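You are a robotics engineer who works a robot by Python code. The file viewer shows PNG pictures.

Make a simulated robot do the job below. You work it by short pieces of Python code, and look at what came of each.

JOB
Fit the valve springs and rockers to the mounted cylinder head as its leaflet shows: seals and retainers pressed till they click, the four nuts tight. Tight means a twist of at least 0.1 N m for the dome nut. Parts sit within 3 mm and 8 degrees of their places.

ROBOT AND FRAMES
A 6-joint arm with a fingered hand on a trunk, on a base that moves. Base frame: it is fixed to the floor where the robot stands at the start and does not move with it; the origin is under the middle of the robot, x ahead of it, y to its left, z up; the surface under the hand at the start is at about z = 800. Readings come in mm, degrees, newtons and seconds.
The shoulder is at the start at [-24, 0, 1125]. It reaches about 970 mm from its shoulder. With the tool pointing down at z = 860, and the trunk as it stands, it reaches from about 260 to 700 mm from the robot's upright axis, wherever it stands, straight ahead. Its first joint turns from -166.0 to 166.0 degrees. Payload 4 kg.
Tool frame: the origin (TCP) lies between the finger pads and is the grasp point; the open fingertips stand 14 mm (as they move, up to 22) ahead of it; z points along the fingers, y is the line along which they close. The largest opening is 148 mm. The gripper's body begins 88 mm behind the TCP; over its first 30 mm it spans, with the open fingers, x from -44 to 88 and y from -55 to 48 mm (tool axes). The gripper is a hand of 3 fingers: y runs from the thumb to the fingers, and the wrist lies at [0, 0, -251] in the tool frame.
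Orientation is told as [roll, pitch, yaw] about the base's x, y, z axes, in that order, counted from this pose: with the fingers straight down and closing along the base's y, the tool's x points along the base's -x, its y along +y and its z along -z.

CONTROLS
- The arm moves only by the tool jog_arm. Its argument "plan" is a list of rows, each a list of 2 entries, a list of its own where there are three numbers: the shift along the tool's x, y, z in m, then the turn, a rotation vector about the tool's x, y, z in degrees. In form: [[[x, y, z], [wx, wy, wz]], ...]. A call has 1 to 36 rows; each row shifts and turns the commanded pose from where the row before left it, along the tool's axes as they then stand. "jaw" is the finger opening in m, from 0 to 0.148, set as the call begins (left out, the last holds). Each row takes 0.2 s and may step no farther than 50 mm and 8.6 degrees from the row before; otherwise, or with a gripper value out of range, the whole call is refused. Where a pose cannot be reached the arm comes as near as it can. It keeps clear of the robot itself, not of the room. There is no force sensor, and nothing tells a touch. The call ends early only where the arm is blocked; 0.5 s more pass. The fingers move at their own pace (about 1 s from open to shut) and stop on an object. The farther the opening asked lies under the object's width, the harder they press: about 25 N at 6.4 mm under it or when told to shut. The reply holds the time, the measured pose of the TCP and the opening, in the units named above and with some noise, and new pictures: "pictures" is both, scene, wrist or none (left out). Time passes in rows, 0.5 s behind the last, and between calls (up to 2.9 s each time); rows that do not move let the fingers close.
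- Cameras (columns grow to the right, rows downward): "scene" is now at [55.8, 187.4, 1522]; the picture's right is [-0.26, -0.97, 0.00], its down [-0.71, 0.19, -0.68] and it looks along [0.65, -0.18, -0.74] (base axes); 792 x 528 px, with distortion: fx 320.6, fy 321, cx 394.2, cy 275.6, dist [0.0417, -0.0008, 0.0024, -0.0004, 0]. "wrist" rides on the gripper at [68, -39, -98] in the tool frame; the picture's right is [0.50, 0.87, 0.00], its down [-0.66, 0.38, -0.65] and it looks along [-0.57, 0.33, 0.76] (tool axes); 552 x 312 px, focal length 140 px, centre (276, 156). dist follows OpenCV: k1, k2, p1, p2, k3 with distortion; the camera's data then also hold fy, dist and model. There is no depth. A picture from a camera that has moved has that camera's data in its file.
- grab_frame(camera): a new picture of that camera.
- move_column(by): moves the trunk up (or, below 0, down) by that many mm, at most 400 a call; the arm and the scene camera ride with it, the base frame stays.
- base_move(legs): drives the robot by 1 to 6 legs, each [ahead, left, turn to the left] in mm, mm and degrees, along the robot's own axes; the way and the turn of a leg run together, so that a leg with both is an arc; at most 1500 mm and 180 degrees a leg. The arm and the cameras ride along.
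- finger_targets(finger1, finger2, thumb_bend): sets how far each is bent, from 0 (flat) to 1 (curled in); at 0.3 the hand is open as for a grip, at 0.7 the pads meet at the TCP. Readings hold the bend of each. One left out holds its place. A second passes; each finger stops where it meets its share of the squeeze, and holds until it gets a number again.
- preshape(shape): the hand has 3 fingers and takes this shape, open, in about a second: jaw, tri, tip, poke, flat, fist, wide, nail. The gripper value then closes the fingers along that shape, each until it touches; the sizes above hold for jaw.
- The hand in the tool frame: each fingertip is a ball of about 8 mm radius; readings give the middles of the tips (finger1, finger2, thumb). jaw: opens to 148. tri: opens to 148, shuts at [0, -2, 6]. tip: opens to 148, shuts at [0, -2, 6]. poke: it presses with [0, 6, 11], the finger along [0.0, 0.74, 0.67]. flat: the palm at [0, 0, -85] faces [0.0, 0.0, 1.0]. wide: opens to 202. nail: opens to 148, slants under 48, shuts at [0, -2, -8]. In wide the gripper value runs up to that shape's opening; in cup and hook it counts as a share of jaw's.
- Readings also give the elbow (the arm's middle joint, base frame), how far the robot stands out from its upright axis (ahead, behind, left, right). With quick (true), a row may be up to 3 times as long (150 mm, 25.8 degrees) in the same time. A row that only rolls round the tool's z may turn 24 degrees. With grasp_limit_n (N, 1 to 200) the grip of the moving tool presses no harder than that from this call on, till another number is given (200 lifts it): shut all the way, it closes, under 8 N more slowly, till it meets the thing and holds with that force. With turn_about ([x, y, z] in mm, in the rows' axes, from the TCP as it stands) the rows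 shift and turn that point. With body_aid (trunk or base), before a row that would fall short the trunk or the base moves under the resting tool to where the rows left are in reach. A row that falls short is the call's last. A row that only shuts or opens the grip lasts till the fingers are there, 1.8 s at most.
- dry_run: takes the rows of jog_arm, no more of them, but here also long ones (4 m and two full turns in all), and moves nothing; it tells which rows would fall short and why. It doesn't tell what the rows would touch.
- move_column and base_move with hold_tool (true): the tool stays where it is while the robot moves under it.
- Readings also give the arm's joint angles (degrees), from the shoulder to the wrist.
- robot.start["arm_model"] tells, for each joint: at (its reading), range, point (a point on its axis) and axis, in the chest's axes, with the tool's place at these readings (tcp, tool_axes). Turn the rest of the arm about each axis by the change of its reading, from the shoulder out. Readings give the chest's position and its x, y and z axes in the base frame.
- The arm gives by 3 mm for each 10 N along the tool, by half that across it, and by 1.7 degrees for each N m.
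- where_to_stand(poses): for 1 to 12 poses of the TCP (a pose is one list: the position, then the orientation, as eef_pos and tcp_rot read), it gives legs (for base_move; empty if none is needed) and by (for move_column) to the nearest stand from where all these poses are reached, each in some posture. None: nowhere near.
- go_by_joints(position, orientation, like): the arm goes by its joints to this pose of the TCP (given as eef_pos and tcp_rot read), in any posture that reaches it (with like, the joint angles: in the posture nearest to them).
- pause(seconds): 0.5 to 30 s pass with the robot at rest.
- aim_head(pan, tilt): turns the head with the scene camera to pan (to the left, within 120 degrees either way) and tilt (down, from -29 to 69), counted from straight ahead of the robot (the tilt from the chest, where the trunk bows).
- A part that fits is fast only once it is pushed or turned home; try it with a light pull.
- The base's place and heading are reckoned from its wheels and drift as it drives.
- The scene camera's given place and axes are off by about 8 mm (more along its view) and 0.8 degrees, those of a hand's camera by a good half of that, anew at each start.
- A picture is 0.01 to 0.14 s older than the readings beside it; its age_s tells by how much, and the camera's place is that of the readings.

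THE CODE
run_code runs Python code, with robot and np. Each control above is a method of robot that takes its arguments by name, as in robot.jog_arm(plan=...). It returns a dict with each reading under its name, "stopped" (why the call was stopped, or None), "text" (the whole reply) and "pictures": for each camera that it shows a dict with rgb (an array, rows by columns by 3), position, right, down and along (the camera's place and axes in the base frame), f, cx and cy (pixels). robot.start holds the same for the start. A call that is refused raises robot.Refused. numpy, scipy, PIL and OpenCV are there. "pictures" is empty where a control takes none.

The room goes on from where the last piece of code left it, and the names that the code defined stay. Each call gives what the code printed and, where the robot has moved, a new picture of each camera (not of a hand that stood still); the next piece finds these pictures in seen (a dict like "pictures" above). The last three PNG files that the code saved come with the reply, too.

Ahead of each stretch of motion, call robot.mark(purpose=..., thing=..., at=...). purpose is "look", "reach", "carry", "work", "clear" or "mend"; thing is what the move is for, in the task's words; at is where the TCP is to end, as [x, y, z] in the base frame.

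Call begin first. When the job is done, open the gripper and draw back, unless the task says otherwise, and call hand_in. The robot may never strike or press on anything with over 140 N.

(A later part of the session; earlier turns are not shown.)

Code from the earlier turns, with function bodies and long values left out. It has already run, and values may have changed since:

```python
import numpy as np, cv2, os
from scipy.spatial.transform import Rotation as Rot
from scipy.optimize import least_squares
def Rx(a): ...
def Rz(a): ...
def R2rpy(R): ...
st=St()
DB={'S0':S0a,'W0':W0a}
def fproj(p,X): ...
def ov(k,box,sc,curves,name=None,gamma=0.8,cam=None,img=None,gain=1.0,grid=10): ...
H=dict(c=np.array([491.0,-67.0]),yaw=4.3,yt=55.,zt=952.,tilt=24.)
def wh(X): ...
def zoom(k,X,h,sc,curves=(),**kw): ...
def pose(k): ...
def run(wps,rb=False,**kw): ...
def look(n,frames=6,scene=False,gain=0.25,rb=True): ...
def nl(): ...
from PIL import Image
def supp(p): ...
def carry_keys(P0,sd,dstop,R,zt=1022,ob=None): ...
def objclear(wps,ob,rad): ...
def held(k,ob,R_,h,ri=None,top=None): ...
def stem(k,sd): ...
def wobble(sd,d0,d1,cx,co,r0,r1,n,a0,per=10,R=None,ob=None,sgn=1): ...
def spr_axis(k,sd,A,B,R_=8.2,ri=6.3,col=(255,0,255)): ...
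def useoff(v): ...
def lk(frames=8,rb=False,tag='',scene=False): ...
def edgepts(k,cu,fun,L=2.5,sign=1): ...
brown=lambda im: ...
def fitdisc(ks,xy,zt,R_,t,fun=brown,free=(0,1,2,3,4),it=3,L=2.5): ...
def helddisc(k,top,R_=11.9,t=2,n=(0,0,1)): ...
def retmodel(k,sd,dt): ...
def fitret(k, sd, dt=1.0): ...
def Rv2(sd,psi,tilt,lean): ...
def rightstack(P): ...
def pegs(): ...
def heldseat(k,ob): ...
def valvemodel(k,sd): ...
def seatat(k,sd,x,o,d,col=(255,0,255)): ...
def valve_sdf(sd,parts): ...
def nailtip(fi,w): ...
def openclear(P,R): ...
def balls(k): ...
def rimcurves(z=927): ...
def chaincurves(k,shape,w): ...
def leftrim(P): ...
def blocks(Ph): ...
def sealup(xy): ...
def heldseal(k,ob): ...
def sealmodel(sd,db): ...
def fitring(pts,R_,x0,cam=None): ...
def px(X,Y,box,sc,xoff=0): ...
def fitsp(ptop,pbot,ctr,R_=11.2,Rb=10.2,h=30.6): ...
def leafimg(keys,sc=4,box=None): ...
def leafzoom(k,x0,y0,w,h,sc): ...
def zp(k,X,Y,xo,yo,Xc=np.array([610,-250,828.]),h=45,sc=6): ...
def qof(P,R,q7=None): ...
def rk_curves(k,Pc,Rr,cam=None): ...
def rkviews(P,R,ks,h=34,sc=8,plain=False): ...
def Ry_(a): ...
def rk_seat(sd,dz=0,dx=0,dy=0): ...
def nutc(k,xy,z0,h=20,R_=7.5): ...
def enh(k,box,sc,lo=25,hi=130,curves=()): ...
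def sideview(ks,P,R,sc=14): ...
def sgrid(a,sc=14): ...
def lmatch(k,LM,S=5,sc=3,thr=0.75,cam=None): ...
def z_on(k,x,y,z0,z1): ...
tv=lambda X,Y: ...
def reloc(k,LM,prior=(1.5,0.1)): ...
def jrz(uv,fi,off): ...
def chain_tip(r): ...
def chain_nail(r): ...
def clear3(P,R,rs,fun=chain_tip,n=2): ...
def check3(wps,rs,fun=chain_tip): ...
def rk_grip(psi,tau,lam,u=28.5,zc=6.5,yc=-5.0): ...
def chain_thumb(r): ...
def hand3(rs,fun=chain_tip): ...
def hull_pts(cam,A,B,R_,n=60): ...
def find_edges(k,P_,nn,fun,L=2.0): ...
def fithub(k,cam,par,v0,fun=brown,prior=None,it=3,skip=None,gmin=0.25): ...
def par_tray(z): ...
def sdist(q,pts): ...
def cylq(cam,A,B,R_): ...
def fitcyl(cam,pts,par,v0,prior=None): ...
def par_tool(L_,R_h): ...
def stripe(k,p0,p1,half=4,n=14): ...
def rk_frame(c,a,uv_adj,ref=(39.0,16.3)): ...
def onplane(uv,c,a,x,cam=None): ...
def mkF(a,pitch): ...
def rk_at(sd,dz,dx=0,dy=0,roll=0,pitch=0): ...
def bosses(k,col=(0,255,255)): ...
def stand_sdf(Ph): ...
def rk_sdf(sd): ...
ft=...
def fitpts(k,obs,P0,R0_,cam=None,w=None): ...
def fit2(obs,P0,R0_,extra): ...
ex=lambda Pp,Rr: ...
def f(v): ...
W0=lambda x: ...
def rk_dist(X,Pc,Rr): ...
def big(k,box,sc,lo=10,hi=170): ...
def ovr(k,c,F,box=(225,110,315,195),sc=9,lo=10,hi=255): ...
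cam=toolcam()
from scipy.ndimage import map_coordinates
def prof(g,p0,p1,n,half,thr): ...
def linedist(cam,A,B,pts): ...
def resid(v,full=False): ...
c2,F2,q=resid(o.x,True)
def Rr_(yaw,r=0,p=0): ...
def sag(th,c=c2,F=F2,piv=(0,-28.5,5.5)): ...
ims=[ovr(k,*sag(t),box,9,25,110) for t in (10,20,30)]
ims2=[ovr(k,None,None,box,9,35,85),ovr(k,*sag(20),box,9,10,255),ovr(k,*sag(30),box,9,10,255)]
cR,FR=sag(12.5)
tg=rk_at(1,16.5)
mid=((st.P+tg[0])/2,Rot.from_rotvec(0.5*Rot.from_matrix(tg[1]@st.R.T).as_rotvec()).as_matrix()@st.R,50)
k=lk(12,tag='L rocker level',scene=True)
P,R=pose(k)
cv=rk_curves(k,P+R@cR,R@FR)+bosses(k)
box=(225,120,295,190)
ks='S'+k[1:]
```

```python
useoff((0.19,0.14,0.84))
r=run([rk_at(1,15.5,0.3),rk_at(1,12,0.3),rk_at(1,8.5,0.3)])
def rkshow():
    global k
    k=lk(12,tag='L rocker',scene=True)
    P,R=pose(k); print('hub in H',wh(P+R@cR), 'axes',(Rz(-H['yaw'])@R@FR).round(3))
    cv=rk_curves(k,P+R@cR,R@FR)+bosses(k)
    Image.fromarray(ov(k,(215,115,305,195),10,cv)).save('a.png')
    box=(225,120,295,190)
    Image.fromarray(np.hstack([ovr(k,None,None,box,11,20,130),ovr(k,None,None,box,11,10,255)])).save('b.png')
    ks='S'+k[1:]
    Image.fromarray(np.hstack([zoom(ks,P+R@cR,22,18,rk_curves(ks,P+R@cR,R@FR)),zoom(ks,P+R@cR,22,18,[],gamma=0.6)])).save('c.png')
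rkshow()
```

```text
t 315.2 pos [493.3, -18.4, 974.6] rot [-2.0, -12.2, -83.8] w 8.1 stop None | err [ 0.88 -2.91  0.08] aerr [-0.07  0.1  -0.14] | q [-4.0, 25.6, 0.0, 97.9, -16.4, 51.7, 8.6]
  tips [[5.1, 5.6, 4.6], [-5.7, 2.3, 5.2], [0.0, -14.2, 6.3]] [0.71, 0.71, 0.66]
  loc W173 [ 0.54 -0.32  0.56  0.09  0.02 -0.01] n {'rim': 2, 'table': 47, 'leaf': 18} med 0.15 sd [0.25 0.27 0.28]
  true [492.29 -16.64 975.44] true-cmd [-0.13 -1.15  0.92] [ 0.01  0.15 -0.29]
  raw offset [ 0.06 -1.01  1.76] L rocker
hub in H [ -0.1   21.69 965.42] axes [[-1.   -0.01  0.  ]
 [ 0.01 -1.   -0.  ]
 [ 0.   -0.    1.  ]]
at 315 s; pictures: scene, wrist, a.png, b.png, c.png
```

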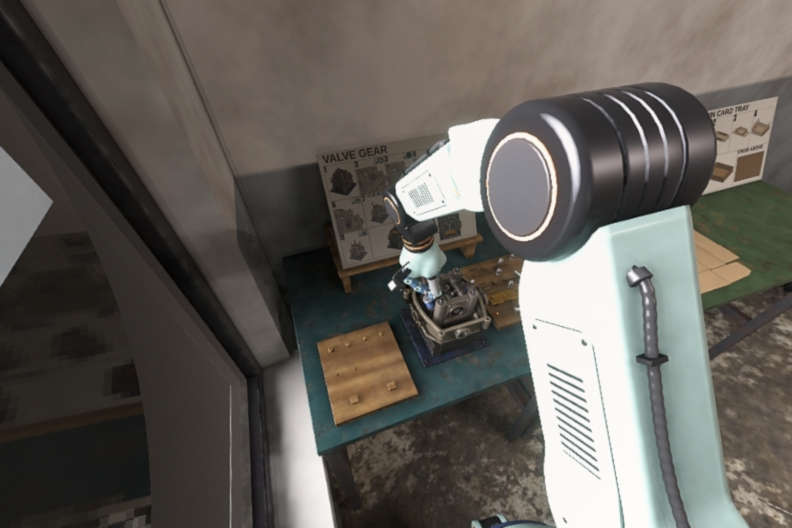

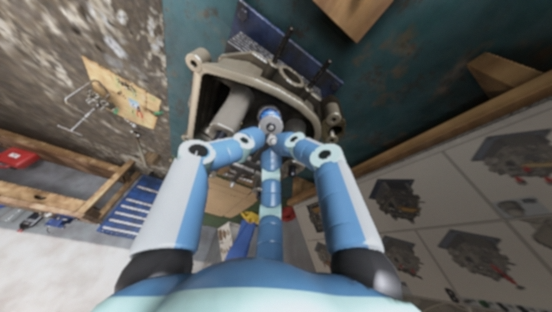

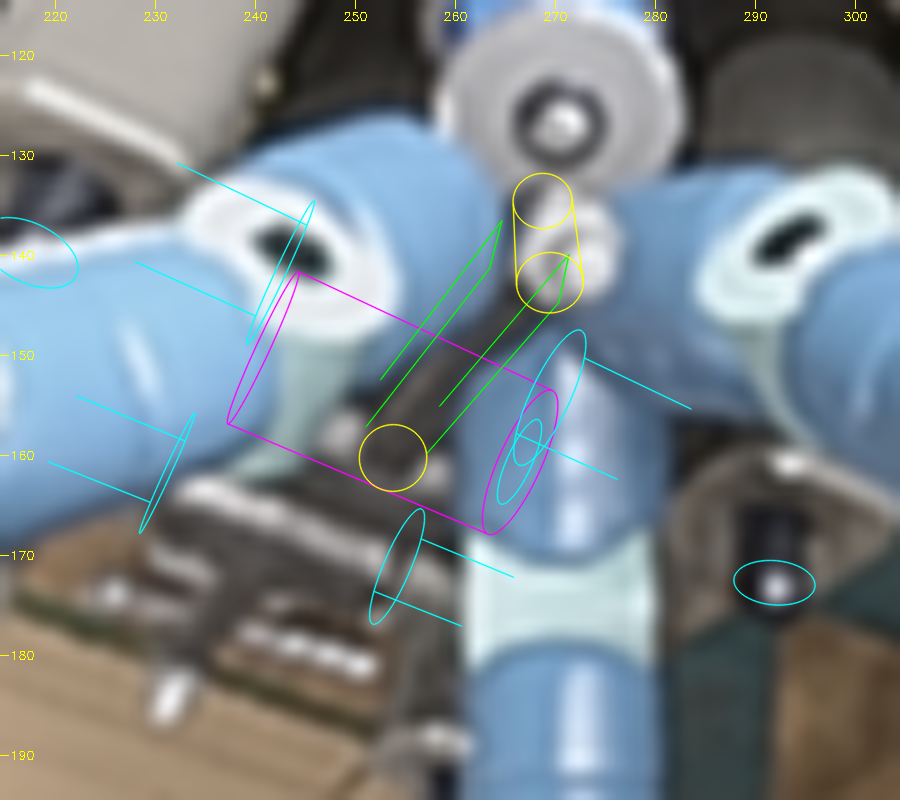

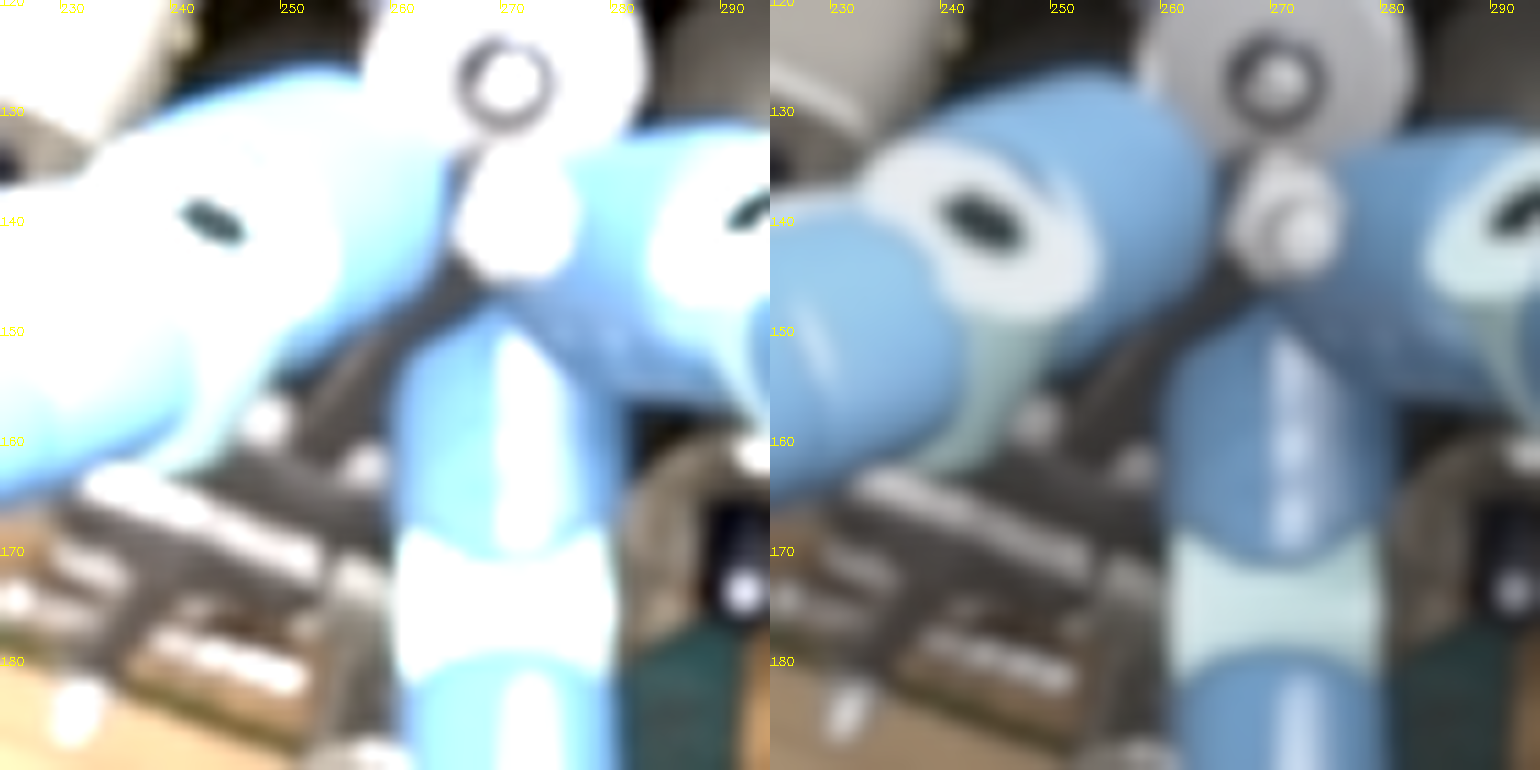

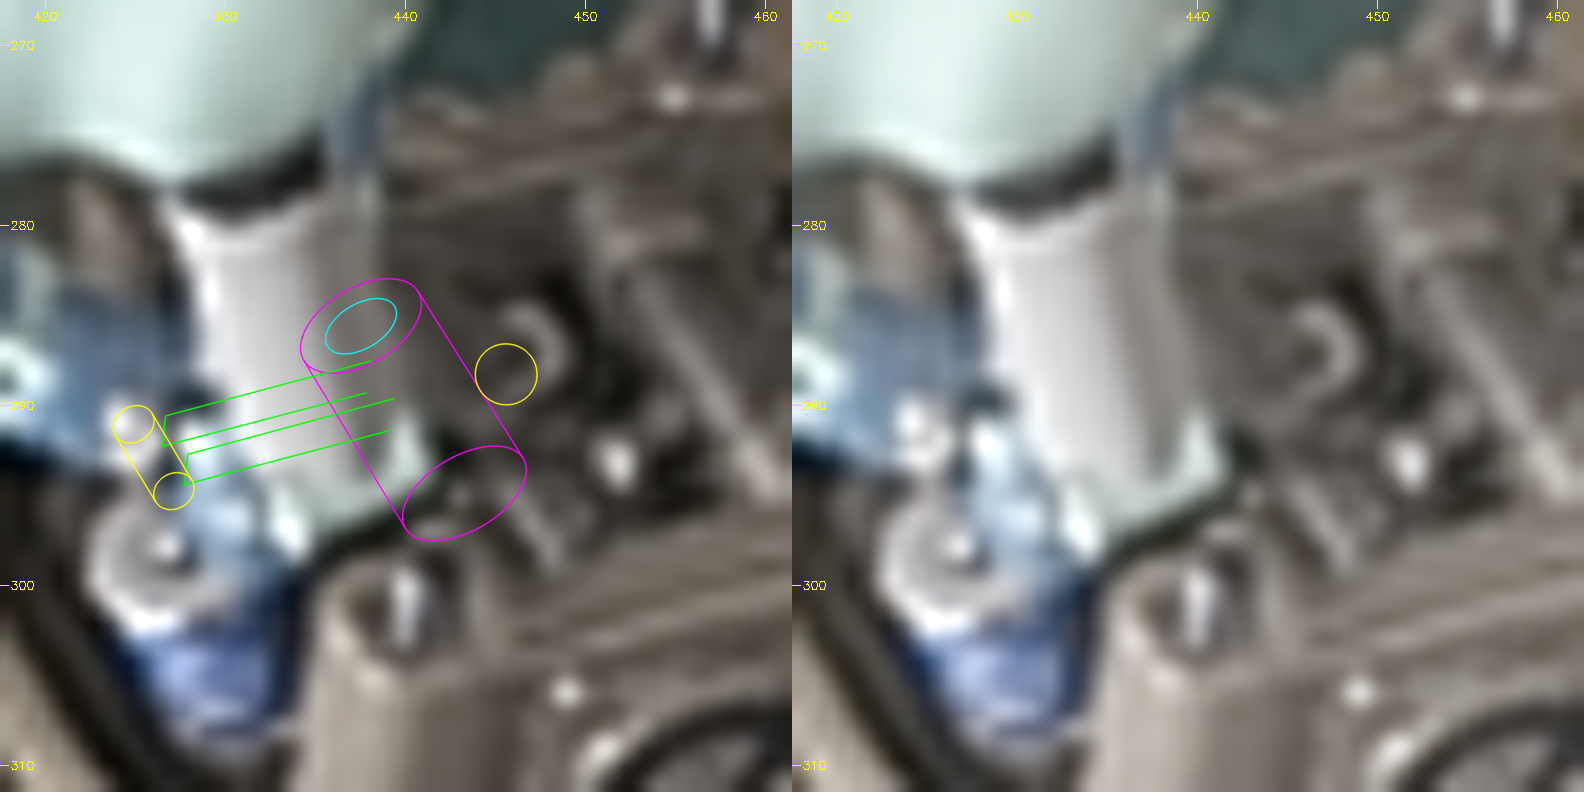

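```python
g=DB[k]['f32'].mean(2)
def peak(g,u,v,h=2.0):
    xs=np.linspace(u-h,u+h,41); ys=np.linspace(v-h,v+h,41); X,Y=np.meshgrid(xs,ys); V=map_coordinates(g,[Y,X],order=3); i=np.unravel_index(V.argmax(),V.shape); return X[i],Y[i],V[i]
for kk,ps in (('W172',[(250,154.5),(258,158.5)]),('W173',[(248.8,158),(257.6,162.2)])):
    print(kk,[np.round(peak(DB[kk]['f32'].mean(2),*p,1.2),2) for p in ps])
for kk,a,b in (('W172',(246,152.7),(261,159.7)),('W173',(245,156.2),(260,163.3))):
    t=np.linspace(0,1,31); pts=np.array(a)+t[:,None]*(np.array(b)-a); print(kk,map_coordinates(DB[kk]['f32'].mean(2),[pts[:,1],pts[:,0]],order=3).round(0))
P,R=pose(k)
def fit2(kk,adj,junc,contact,sagp):
    P,R=pose(kk); cs,Fs=sag(sagp)
    def f(v,full=False):
        c=cs+v[:3]; F=Rot.from_rotvec(np.radians(v[3:6])).as_matrix()@Fs; W=lambda p:c+np.array(p,float)@F.T
        r=list((fproj(cam,W([ft['adj']]))[0]-adj)/0.6)+list((fproj(cam,W([(0,-6.2,7.6)]))[0]-junc)/np.array([0.6,0.6]))
        piv=W((0,-28.5,5.5))-(c2+F2@np.array((0,-28.5,5.5))); r+=list(piv/np.array([1.2,0.7,1.2]))
        hh=wh(P+R@c)
        if contact: r+=[(np.hypot(hh[1]-22.8,hh[2]-956)-17.2)/0.5]
        r+=list(v[3:]/8)
        return (c,F,hh,Rz(-H['yaw'])@R@F) if full else np.array(r)
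    o=least_squares(f,np.zeros(6)); out=f(o.x,True); print(kk,o.x.round(1),o.fun.round(1),'\n',out[0],'hub H',out[2],'\n',out[3].round(3)); return out[:2]
fit2('W172',np.array([269.8,143.5]),np.array([254.1,156.5]),False,12.5)
fit2('W173',np.array([271.3,141.0]),np.array([253.2,160.1]),False,4)
c3,F3=fit2('W173',np.array([271.3,141.0]),np.array([253.2,160.1]),True,4)
box=(225,120,295,190)
Image.fromarray(np.hstack([ovr(k,c3,F3,box,11,20,130),ovr(k,c3,F3,box,11,10,255)])).save('b.png')
ks='S'+k[1:]
Image.fromarray(np.hstack([zoom(ks,P+R@c3,22,18,rk_curves(ks,P+R@c3,R@F3)+bosses(ks),gamma=0.6),zoom(ks,P+R@c3,22,18,[],gamma=0.6,gain=1.5)])).save('c.png')
```

```text
W172 [array([249.64, 154.2 , 119.35]), array([258.66, 158.14, 120.43])]
W173 [array([248.5 , 157.64, 139.58]), array([257.9 , 161.9 , 118.55])]
W172 [146. 141. 134. 126. 119. 116. 117. 119. 116. 104.  86.  68.  55.  47.  44.  42.  41.  41.  41.  42.  49.  64.  83. 102. 114. 118. 114. 104.  94.  90.  92.]
W173 [136. 128. 121. 119. 123. 131. 137. 139. 135. 125. 109.  90.  72.  59.  51.  47.  46.  46.  45.  45.  49.  60.  77.  95. 109. 116. 116. 110. 101.  92.  87.]
W172 [ 0.7 -1.2  1.4  0.8  3.1  2.1] [-0.  -0.   0.   0.1  0.  -0.   0.   0.1  0.4  0.3] 
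 [-26.52  -6.21  17.73] hub H [ -2.09  24.89 970.12] 
 [[-1.   -0.04  0.01]
 [ 0.04 -1.   -0.05]
 [ 0.01 -0.05  1.  ]]
W173 [-0.2 -1.4 -0.3  1.8  0.1  2.6] [-0.1 -0.1  0.  -0.1 -0.2  0.1 -0.2  0.2  0.   0.3] 
 [-28.78  -6.61  11.95] hub H [ -1.48  21.06 970.04] 
 [[-1.   -0.05  0.03]
 [ 0.06 -0.99  0.15]
 [ 0.02  0.15  0.99]]
W173 [ 0.  -1.7 -2.9  0.1 -2.8  3.3] [ 0.4 -0.8 -0.7  1.7  0.2 -0.1 -1.3 -1.2  0.  -0.3  0.4] 
 [-28.57  -6.91   9.32] hub H [ -1.7   21.82 972.57] 
 [[-1.   -0.06  0.  ]
 [ 0.06 -0.98  0.2 ]
 [-0.01  0.2   0.98]]
at 315 s; pictures: b.png, c.png
```

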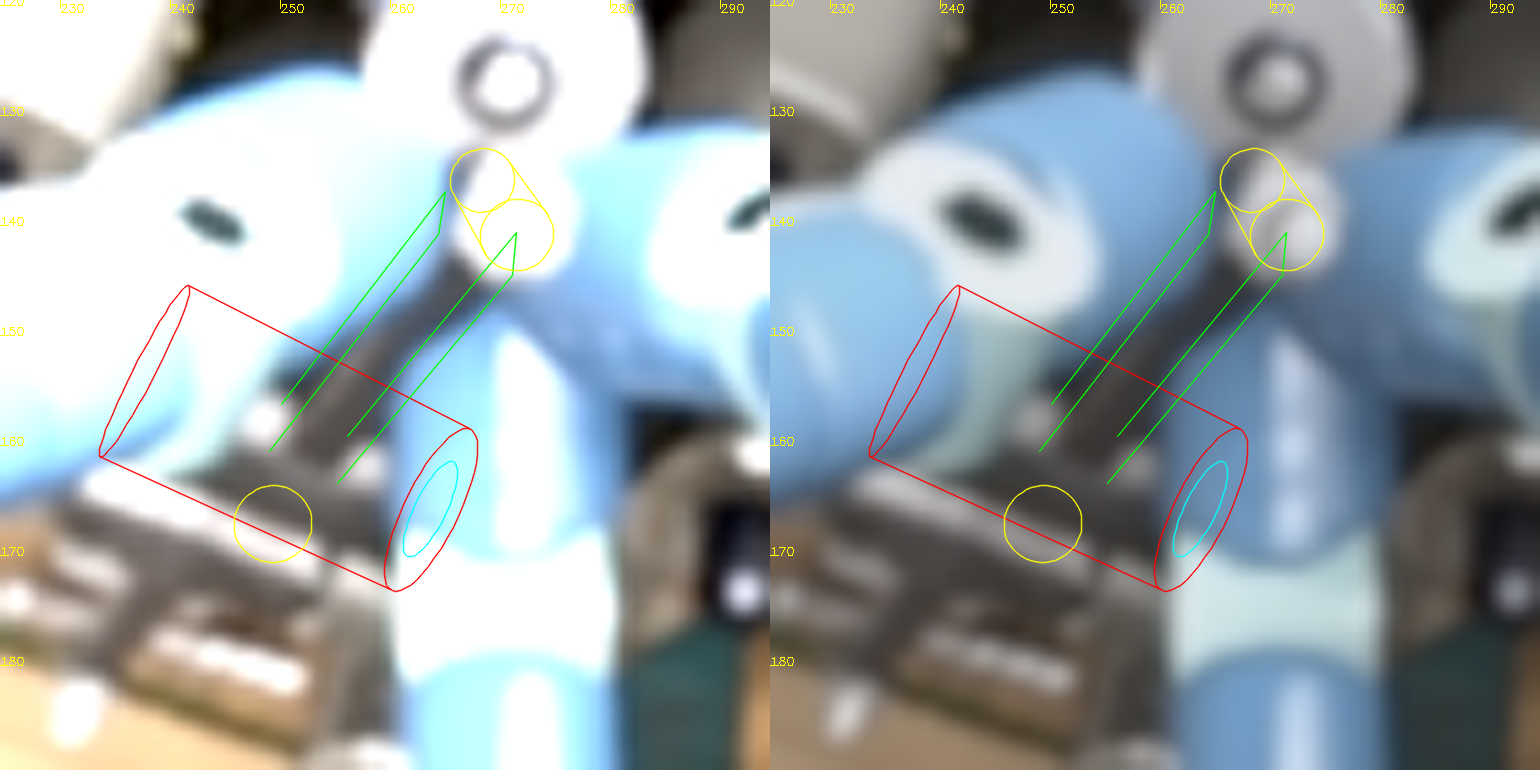

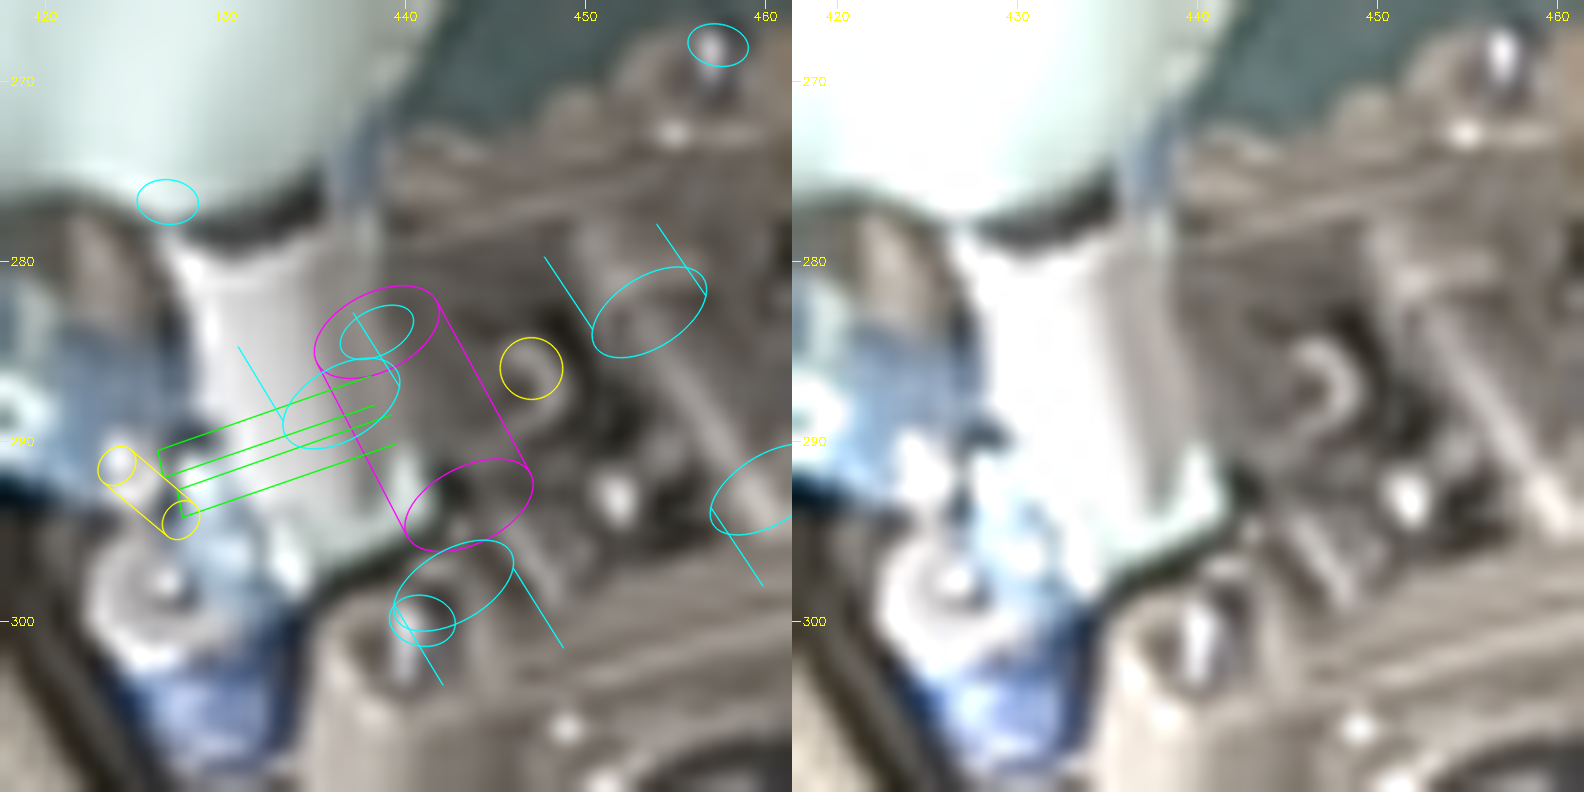

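```python
c3b,F3b=fit2('W173',np.array([271.3,141.0]),np.array([253.2,160.1]),False,4)
cR=0.6*c3+0.4*c3b; FR=Rot.from_matrix([F3,F3b]).mean([0.6,0.4]).as_matrix()
useoff((0.3,-1.2,1.7))
for a in (rk_at(1,16.5,0.0,0,0,-5),rk_at(1,16.5,0.0,0,0,5),rk_at(1,16,0.0)): print(a[0],R2rpy(a[1]))
print(st.P,R2rpy(st.R))
```

```text
W173 [-0.2 -1.4 -0.3  1.8  0.1  2.6] [-0.1 -0.1  0.  -0.1 -0.2  0.1 -0.2  0.2  0.   0.3] 
 [-28.78  -6.61  11.95] hub H [ -1.48  21.06 970.04] 
 [[-1.   -0.05  0.03]
 [ 0.06 -0.99  0.15]
 [ 0.02  0.15  0.99]]
[492.   -15.53 979.17] [ -1.41  -6.93 -80.68]
[492.14 -17.14 984.3 ] [ -0.63   3.04 -80.71]
[492.06 -16.22 981.27] [ -1.02  -1.94 -80.71]
[492.53 -16.83 975.38] [ -1.89 -12.14 -83.68]
at 315 s; pictures: none, as the robot has not moved
```

```python
r=run([rk_at(1,16.8,0.2,0,0,-5),rk_at(1,16.5,0.2,0,0,0),rk_at(1,14,0.2,0,0,0)])
rkshow()
```

```text
t 316.3 pos [496.1, -18.7, 977.2] rot [-1.0, -2.0, -80.9] w 7.9 stop None | err [ 3.84 -2.49 -2.07] aerr [-0.05 -0.03 -0.19] | q [1.0, 24.7, 0.0, 97.6, -2.6, 50.6, -8.4]
  tips [[5.1, 5.6, 4.6], [-5.7, 2.3, 5.2], [0.0, -14.2, 6.3]] [0.71, 0.7, 0.66]
  loc W174 [ 0.31  0.28 -0.07 -0.03  0.01  0.05] n {'rim': 1, 'table': 68, 'leaf': 23} med 0.18 sd [0.27 0.25 0.29]
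  true [493.03 -16.9  977.95] true-cmd [ 0.77 -0.69 -1.32] [-0.   -0.02 -0.18]
  raw offset [ 1.07 -1.89  0.38] L rocker
hub in H [  0.82  22.06 968.68] axes [[-1. -0. -0.]
 [ 0. -1.  0.]
 [-0.  0.  1.]]
at 316 s; pictures: scene, wrist, a.png, b.png, c.png
```

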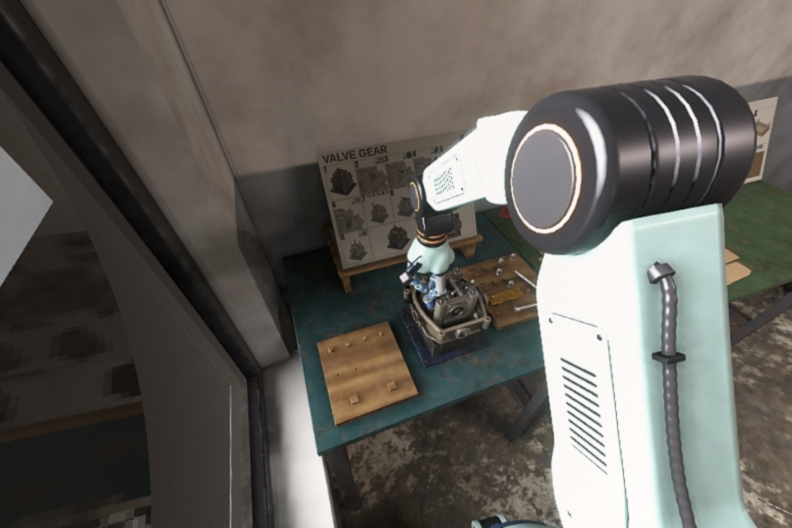

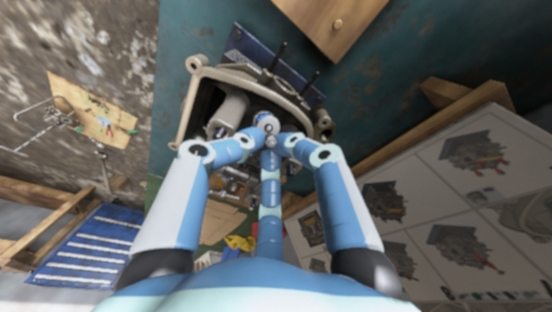

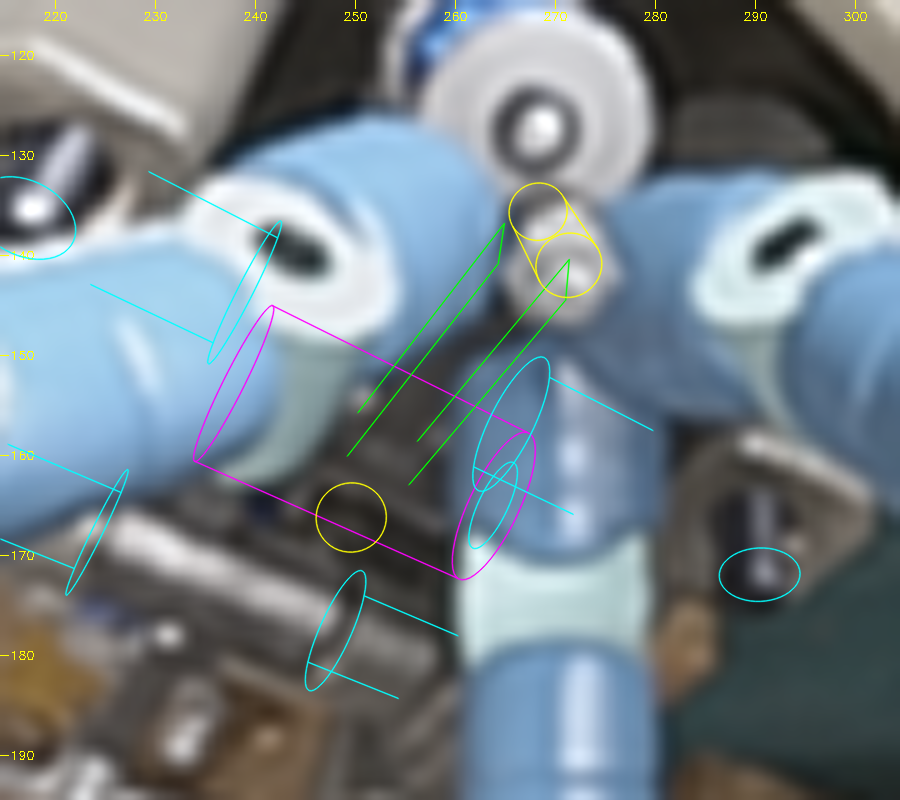

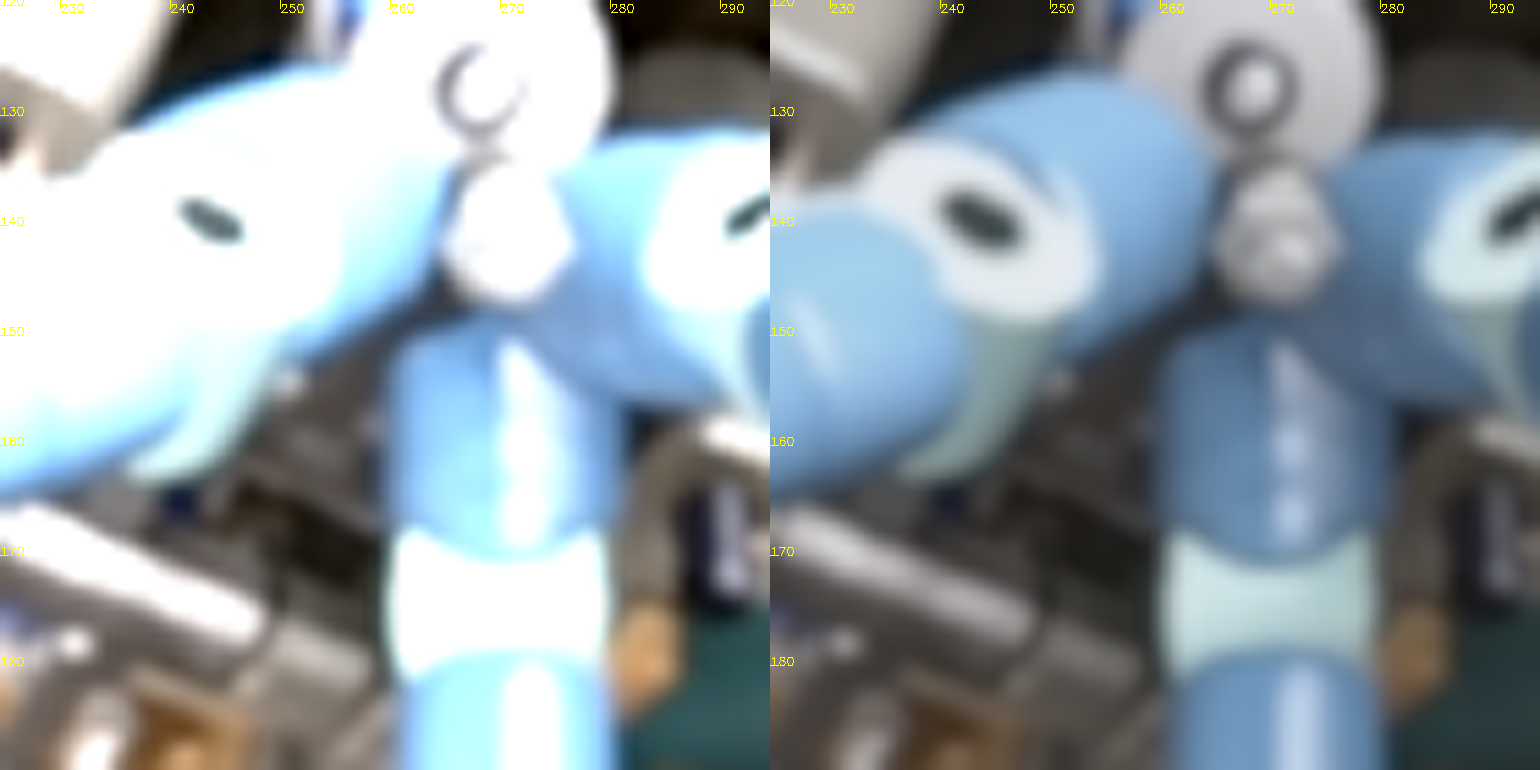

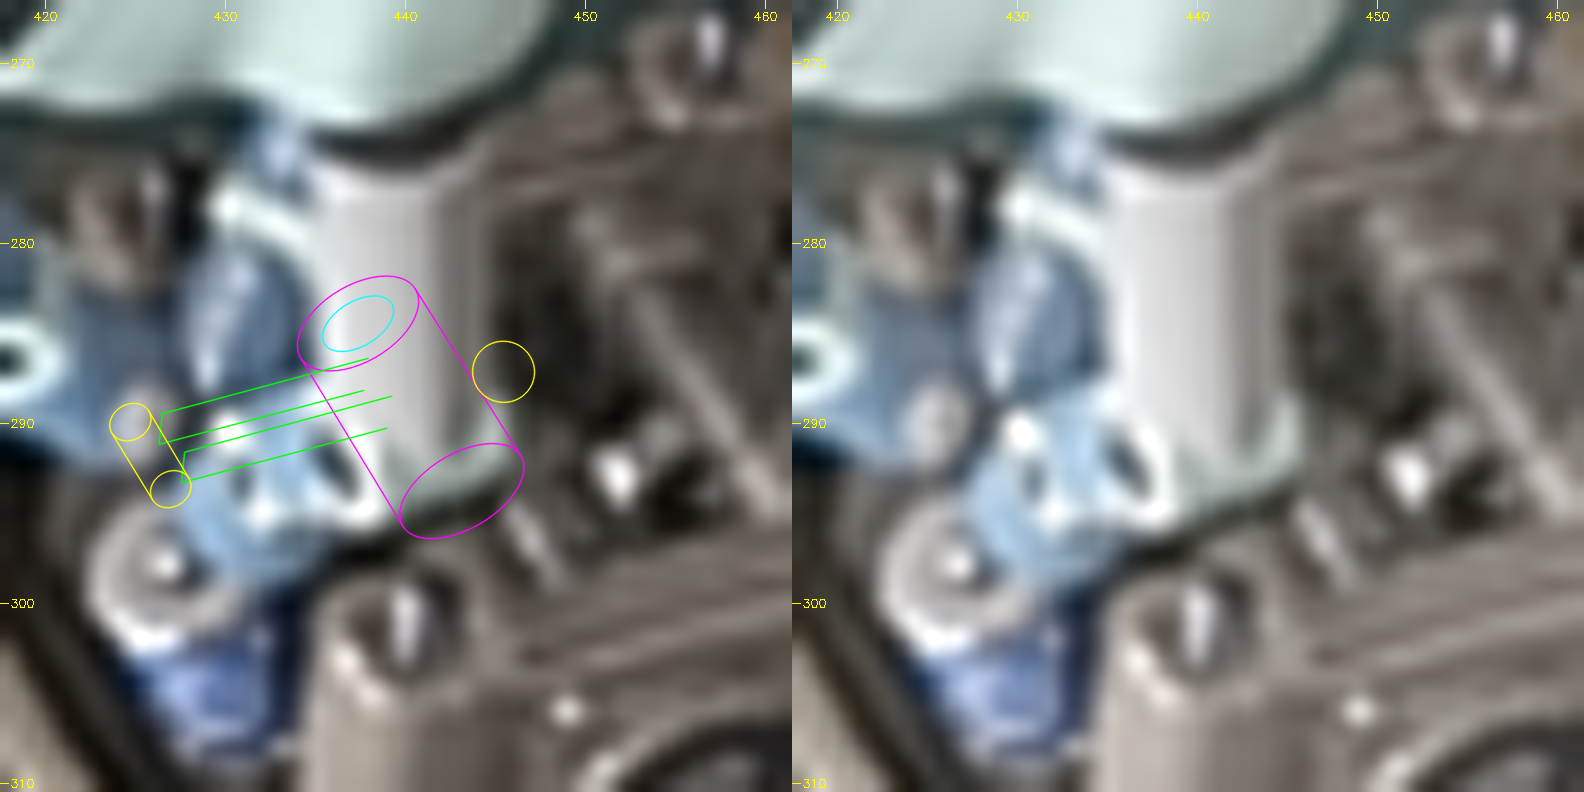

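```python
c4,F4=fit2('W174',np.array([270.4,143.2]),np.array([255.0,157.0]),False,12)
cR,FR=c4,F4
for a in (rk_at(1,3,0.0,0,0,-6),rk_at(1,0.5,0.0,0,0,-3),rk_at(1,0.5,0.0)): print(a[0],R2rpy(a[1]),clear3(a[0],a[1],(7.5,6,14.2),chain_tip))
print(st.Pt,R2rpy(st.Rt))
for a in (rk_at(1,3,0.0,0,0,6),rk_at(1,0.5,0.0,0,0,3)): print(a[0],R2rpy(a[1]),clear3(a[0],a[1],(7.5,6,14.2),chain_tip))
```

```text
W174 [ 0.8 -0.4  1.2  3.   2.7  0.1] [-0.1 -0.1 -0.1  0.   0.2  0.3 -0.   0.4  0.3  0. ] 
 [-26.53  -5.51  17.28] hub H [  1.84  24.03 961.68] 
 [[-1.    0.04  0.05]
 [-0.05 -0.98 -0.21]
 [ 0.04 -0.21  0.98]]
[491.56 -14.65 966.04] [  0.91 -20.38 -83.51] [(0.0, 'Lv', 'f2l2'), (3.5, 'tower', 'f2l2')]
[491.6  -15.06 965.15] [  1.   -17.38 -83.54] [(-1.0, 'Lv', 'f1l2'), (2.6, 'tower', 'f2l2')]
[491.64 -15.55 966.74] [  1.09 -14.38 -83.57] [(0.2, 'Lv', 'f1l2'), (2.6, 'tower', 'f2l2')]
[493.03 -16.9  977.95] [ -1.    -1.95 -80.89]
[491.74 -16.78 972.34] [  1.26  -8.38 -83.6 ] [(4.1, 'tower', 'f2l2'), (4.9, 'Lv', 'f1l2')]
[491.69 -16.13 968.31] [  1.17 -11.38 -83.58] [(1.3, 'Lv', 'f1l2'), (2.7, 'tower', 'f2l2')]
at 316 s; pictures: none, as the robot has not moved
```

```python
useoff((0.5,-0.3,1.3))
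r=run([rk_at(1,4,0.2,0,0,8),rk_at(1,2,0.1,0,0,5),rk_at(1,0.3,0.0,0,0,3)])
rkshow()
```

```text
t 317.3 pos [494.7, -19.2, 969.0] rot [1.3, -11.7, -83.6] w 7.9 stop None | err [ 3.01 -3.07  0.89] aerr [-0.3  -0.16  0.01] | q [-3.6, 24.4, 0.0, 101.3, -16.9, 46.1, 8.8]
  tips [[5.1, 5.6, 4.6], [-5.7, 2.3, 5.2], [0.0, -14.2, 6.3]] [0.71, 0.7, 0.66]
  loc W175 [-0.41 -0.83 -0.27  0.1   0.06 -0.07] n {'rim': 2, 'table': 45, 'leaf': 21} med 0.17 sd [0.23 0.25 0.26]
  true [492.88 -17.48 968.66] true-cmd [ 1.19 -1.35  0.55] [-0.28 -0.12  0.  ]
  raw offset [ 1.69 -1.65  1.85] L rocker
hub in H [  1.1  21.3 957. ] axes [[-1.    0.   -0.  ]
 [-0.   -1.   -0.05]
 [-0.   -0.05  1.  ]]
at 317 s; pictures: scene, wrist, a.png, b.png, c.png
```

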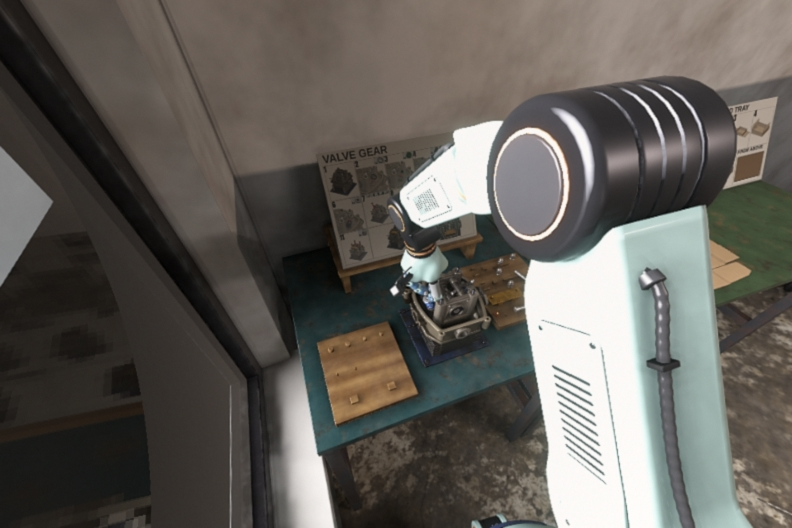

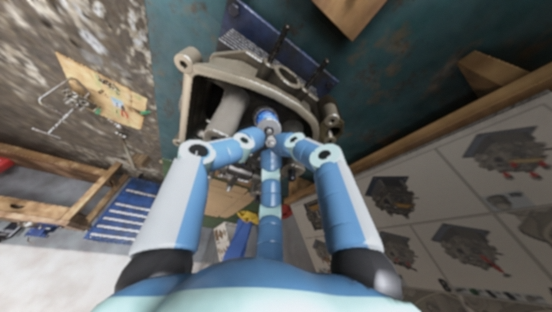

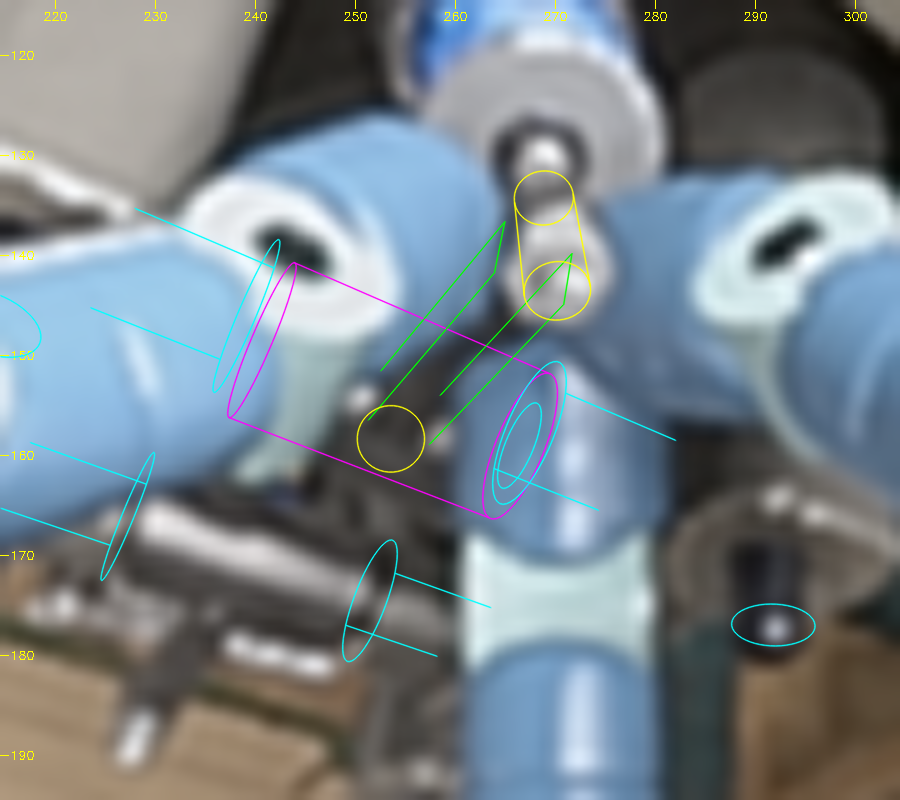

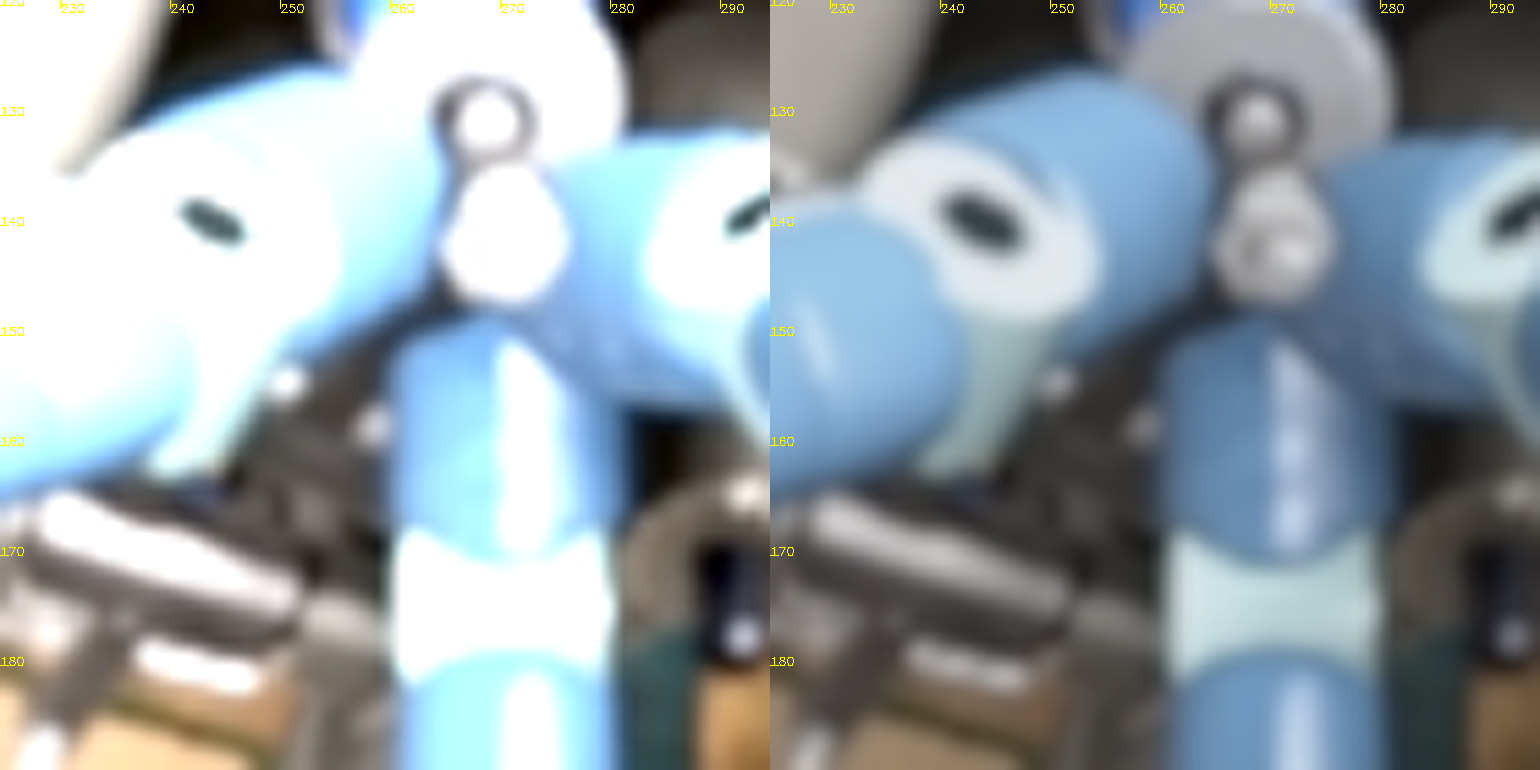

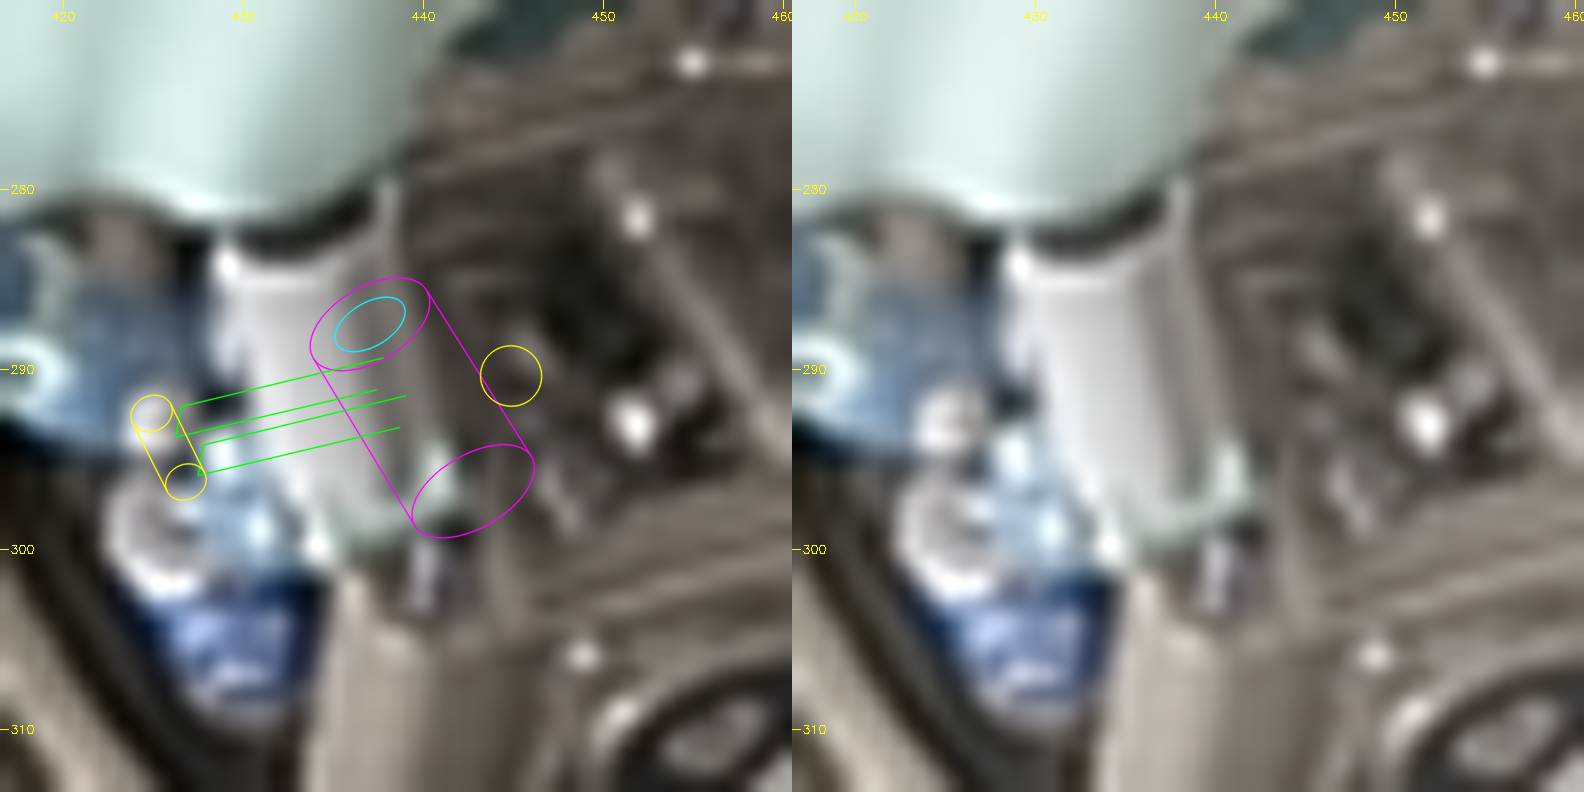

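```python
useoff((1.5,-1.3,1.85))
w=rk_at(1,0.2,0.5,0,0,2)
print(clear3(w[0],w[1],(16.5,16.5,17.2),chain_tip))
r=run([w])
robot.mark(purpose="clear", thing="rocker", at=[float(x) for x in w[0]-26*w[1][:,2]])
r=run([w],hold=2,jaw=0.018,grasp_limit_n=200)
a=w[1][:,2]
r=run([(w[0]-8*a,w[1],50),(w[0]-20*a,w[1],50),(w[0]-34*a,w[1],50)])
k=lk(12,tag='L rocker retreat',scene=True)
Ps,Rs=rk_seat(1)
Image.fromarray(np.hstack([ov(k,(215,105,305,190),9,rk_curves(k,Ps,Rs)+bosses(k)),ov(k,(215,105,305,190),9,[],gamma=0.6)])).save('a.png')
ks='S'+k[1:]
Image.fromarray(np.hstack([zoom(ks,Ps,26,15,rk_curves(ks,Ps,Rs)),zoom(ks,Ps,26,15,[],gamma=0.6)])).save('c.png')
```

```text
[(0.8, 'tower', 'f2l2'), (1.3, 'Lv', 'f2l2')]
t 317.8 pos [493.4, -17.1, 968.1] rot [1.1, -12.3, -83.4] w 8.2 stop None | err [ 1.23 -1.22  0.61] aerr [0.08 0.05 0.17] | q [-4.0, 24.5, 0.0, 101.3, -17.6, 46.4, 9.5]
  tips [[5.1, 5.6, 4.6], [-5.6, 4.6, 4.6], [0.0, -14.2, 6.3]] [0.71, 0.7, 0.66]
t 319.1 pos [493.2, -18.8, 967.5] rot [1.1, -12.3, -83.5] w 19.0 stop None | err [ 1.03 -2.92  0.01] aerr [0.08 0.05 0.07] | q [-4.0, 24.5, 0.0, 101.4, -17.7, 46.2, 9.6]
  tips [[13.9, 8.3, 5.6], [-14.5, 7.8, 6.4], [0.2, -17.9, 4.9]] [0.66, 0.66, 0.65]
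t 320.1 pos [491.2, -11.2, 999.8] rot [1.1, -12.3, -83.5] w 19.0 stop None | err [ 0.52 -2.48 -0.89] aerr [0.08 0.05 0.07] | q [-4.9, 21.4, 0.0, 100.3, -16.7, 50.4, 8.9]
  tips [[13.6, 9.2, 6.0], [-14.5, 7.8, 6.4], [0.2, -17.9, 4.9]] [0.66, 0.66, 0.65]
  loc W176 [ 0.6  -0.72 -1.17  0.07  0.05 -0.05] n {'rim': 2, 'table': 49, 'leaf': 31} med 0.12 sd [0.24 0.29 0.29]
  true [ 489.82   -8.84 1000.01] true-cmd [-0.86 -0.13 -0.68] [0.24 0.11 0.02]
  raw offset [ 0.64 -1.43  1.17] L rocker retreat
at 320 s; pictures: scene, wrist, a.png, c.png
```

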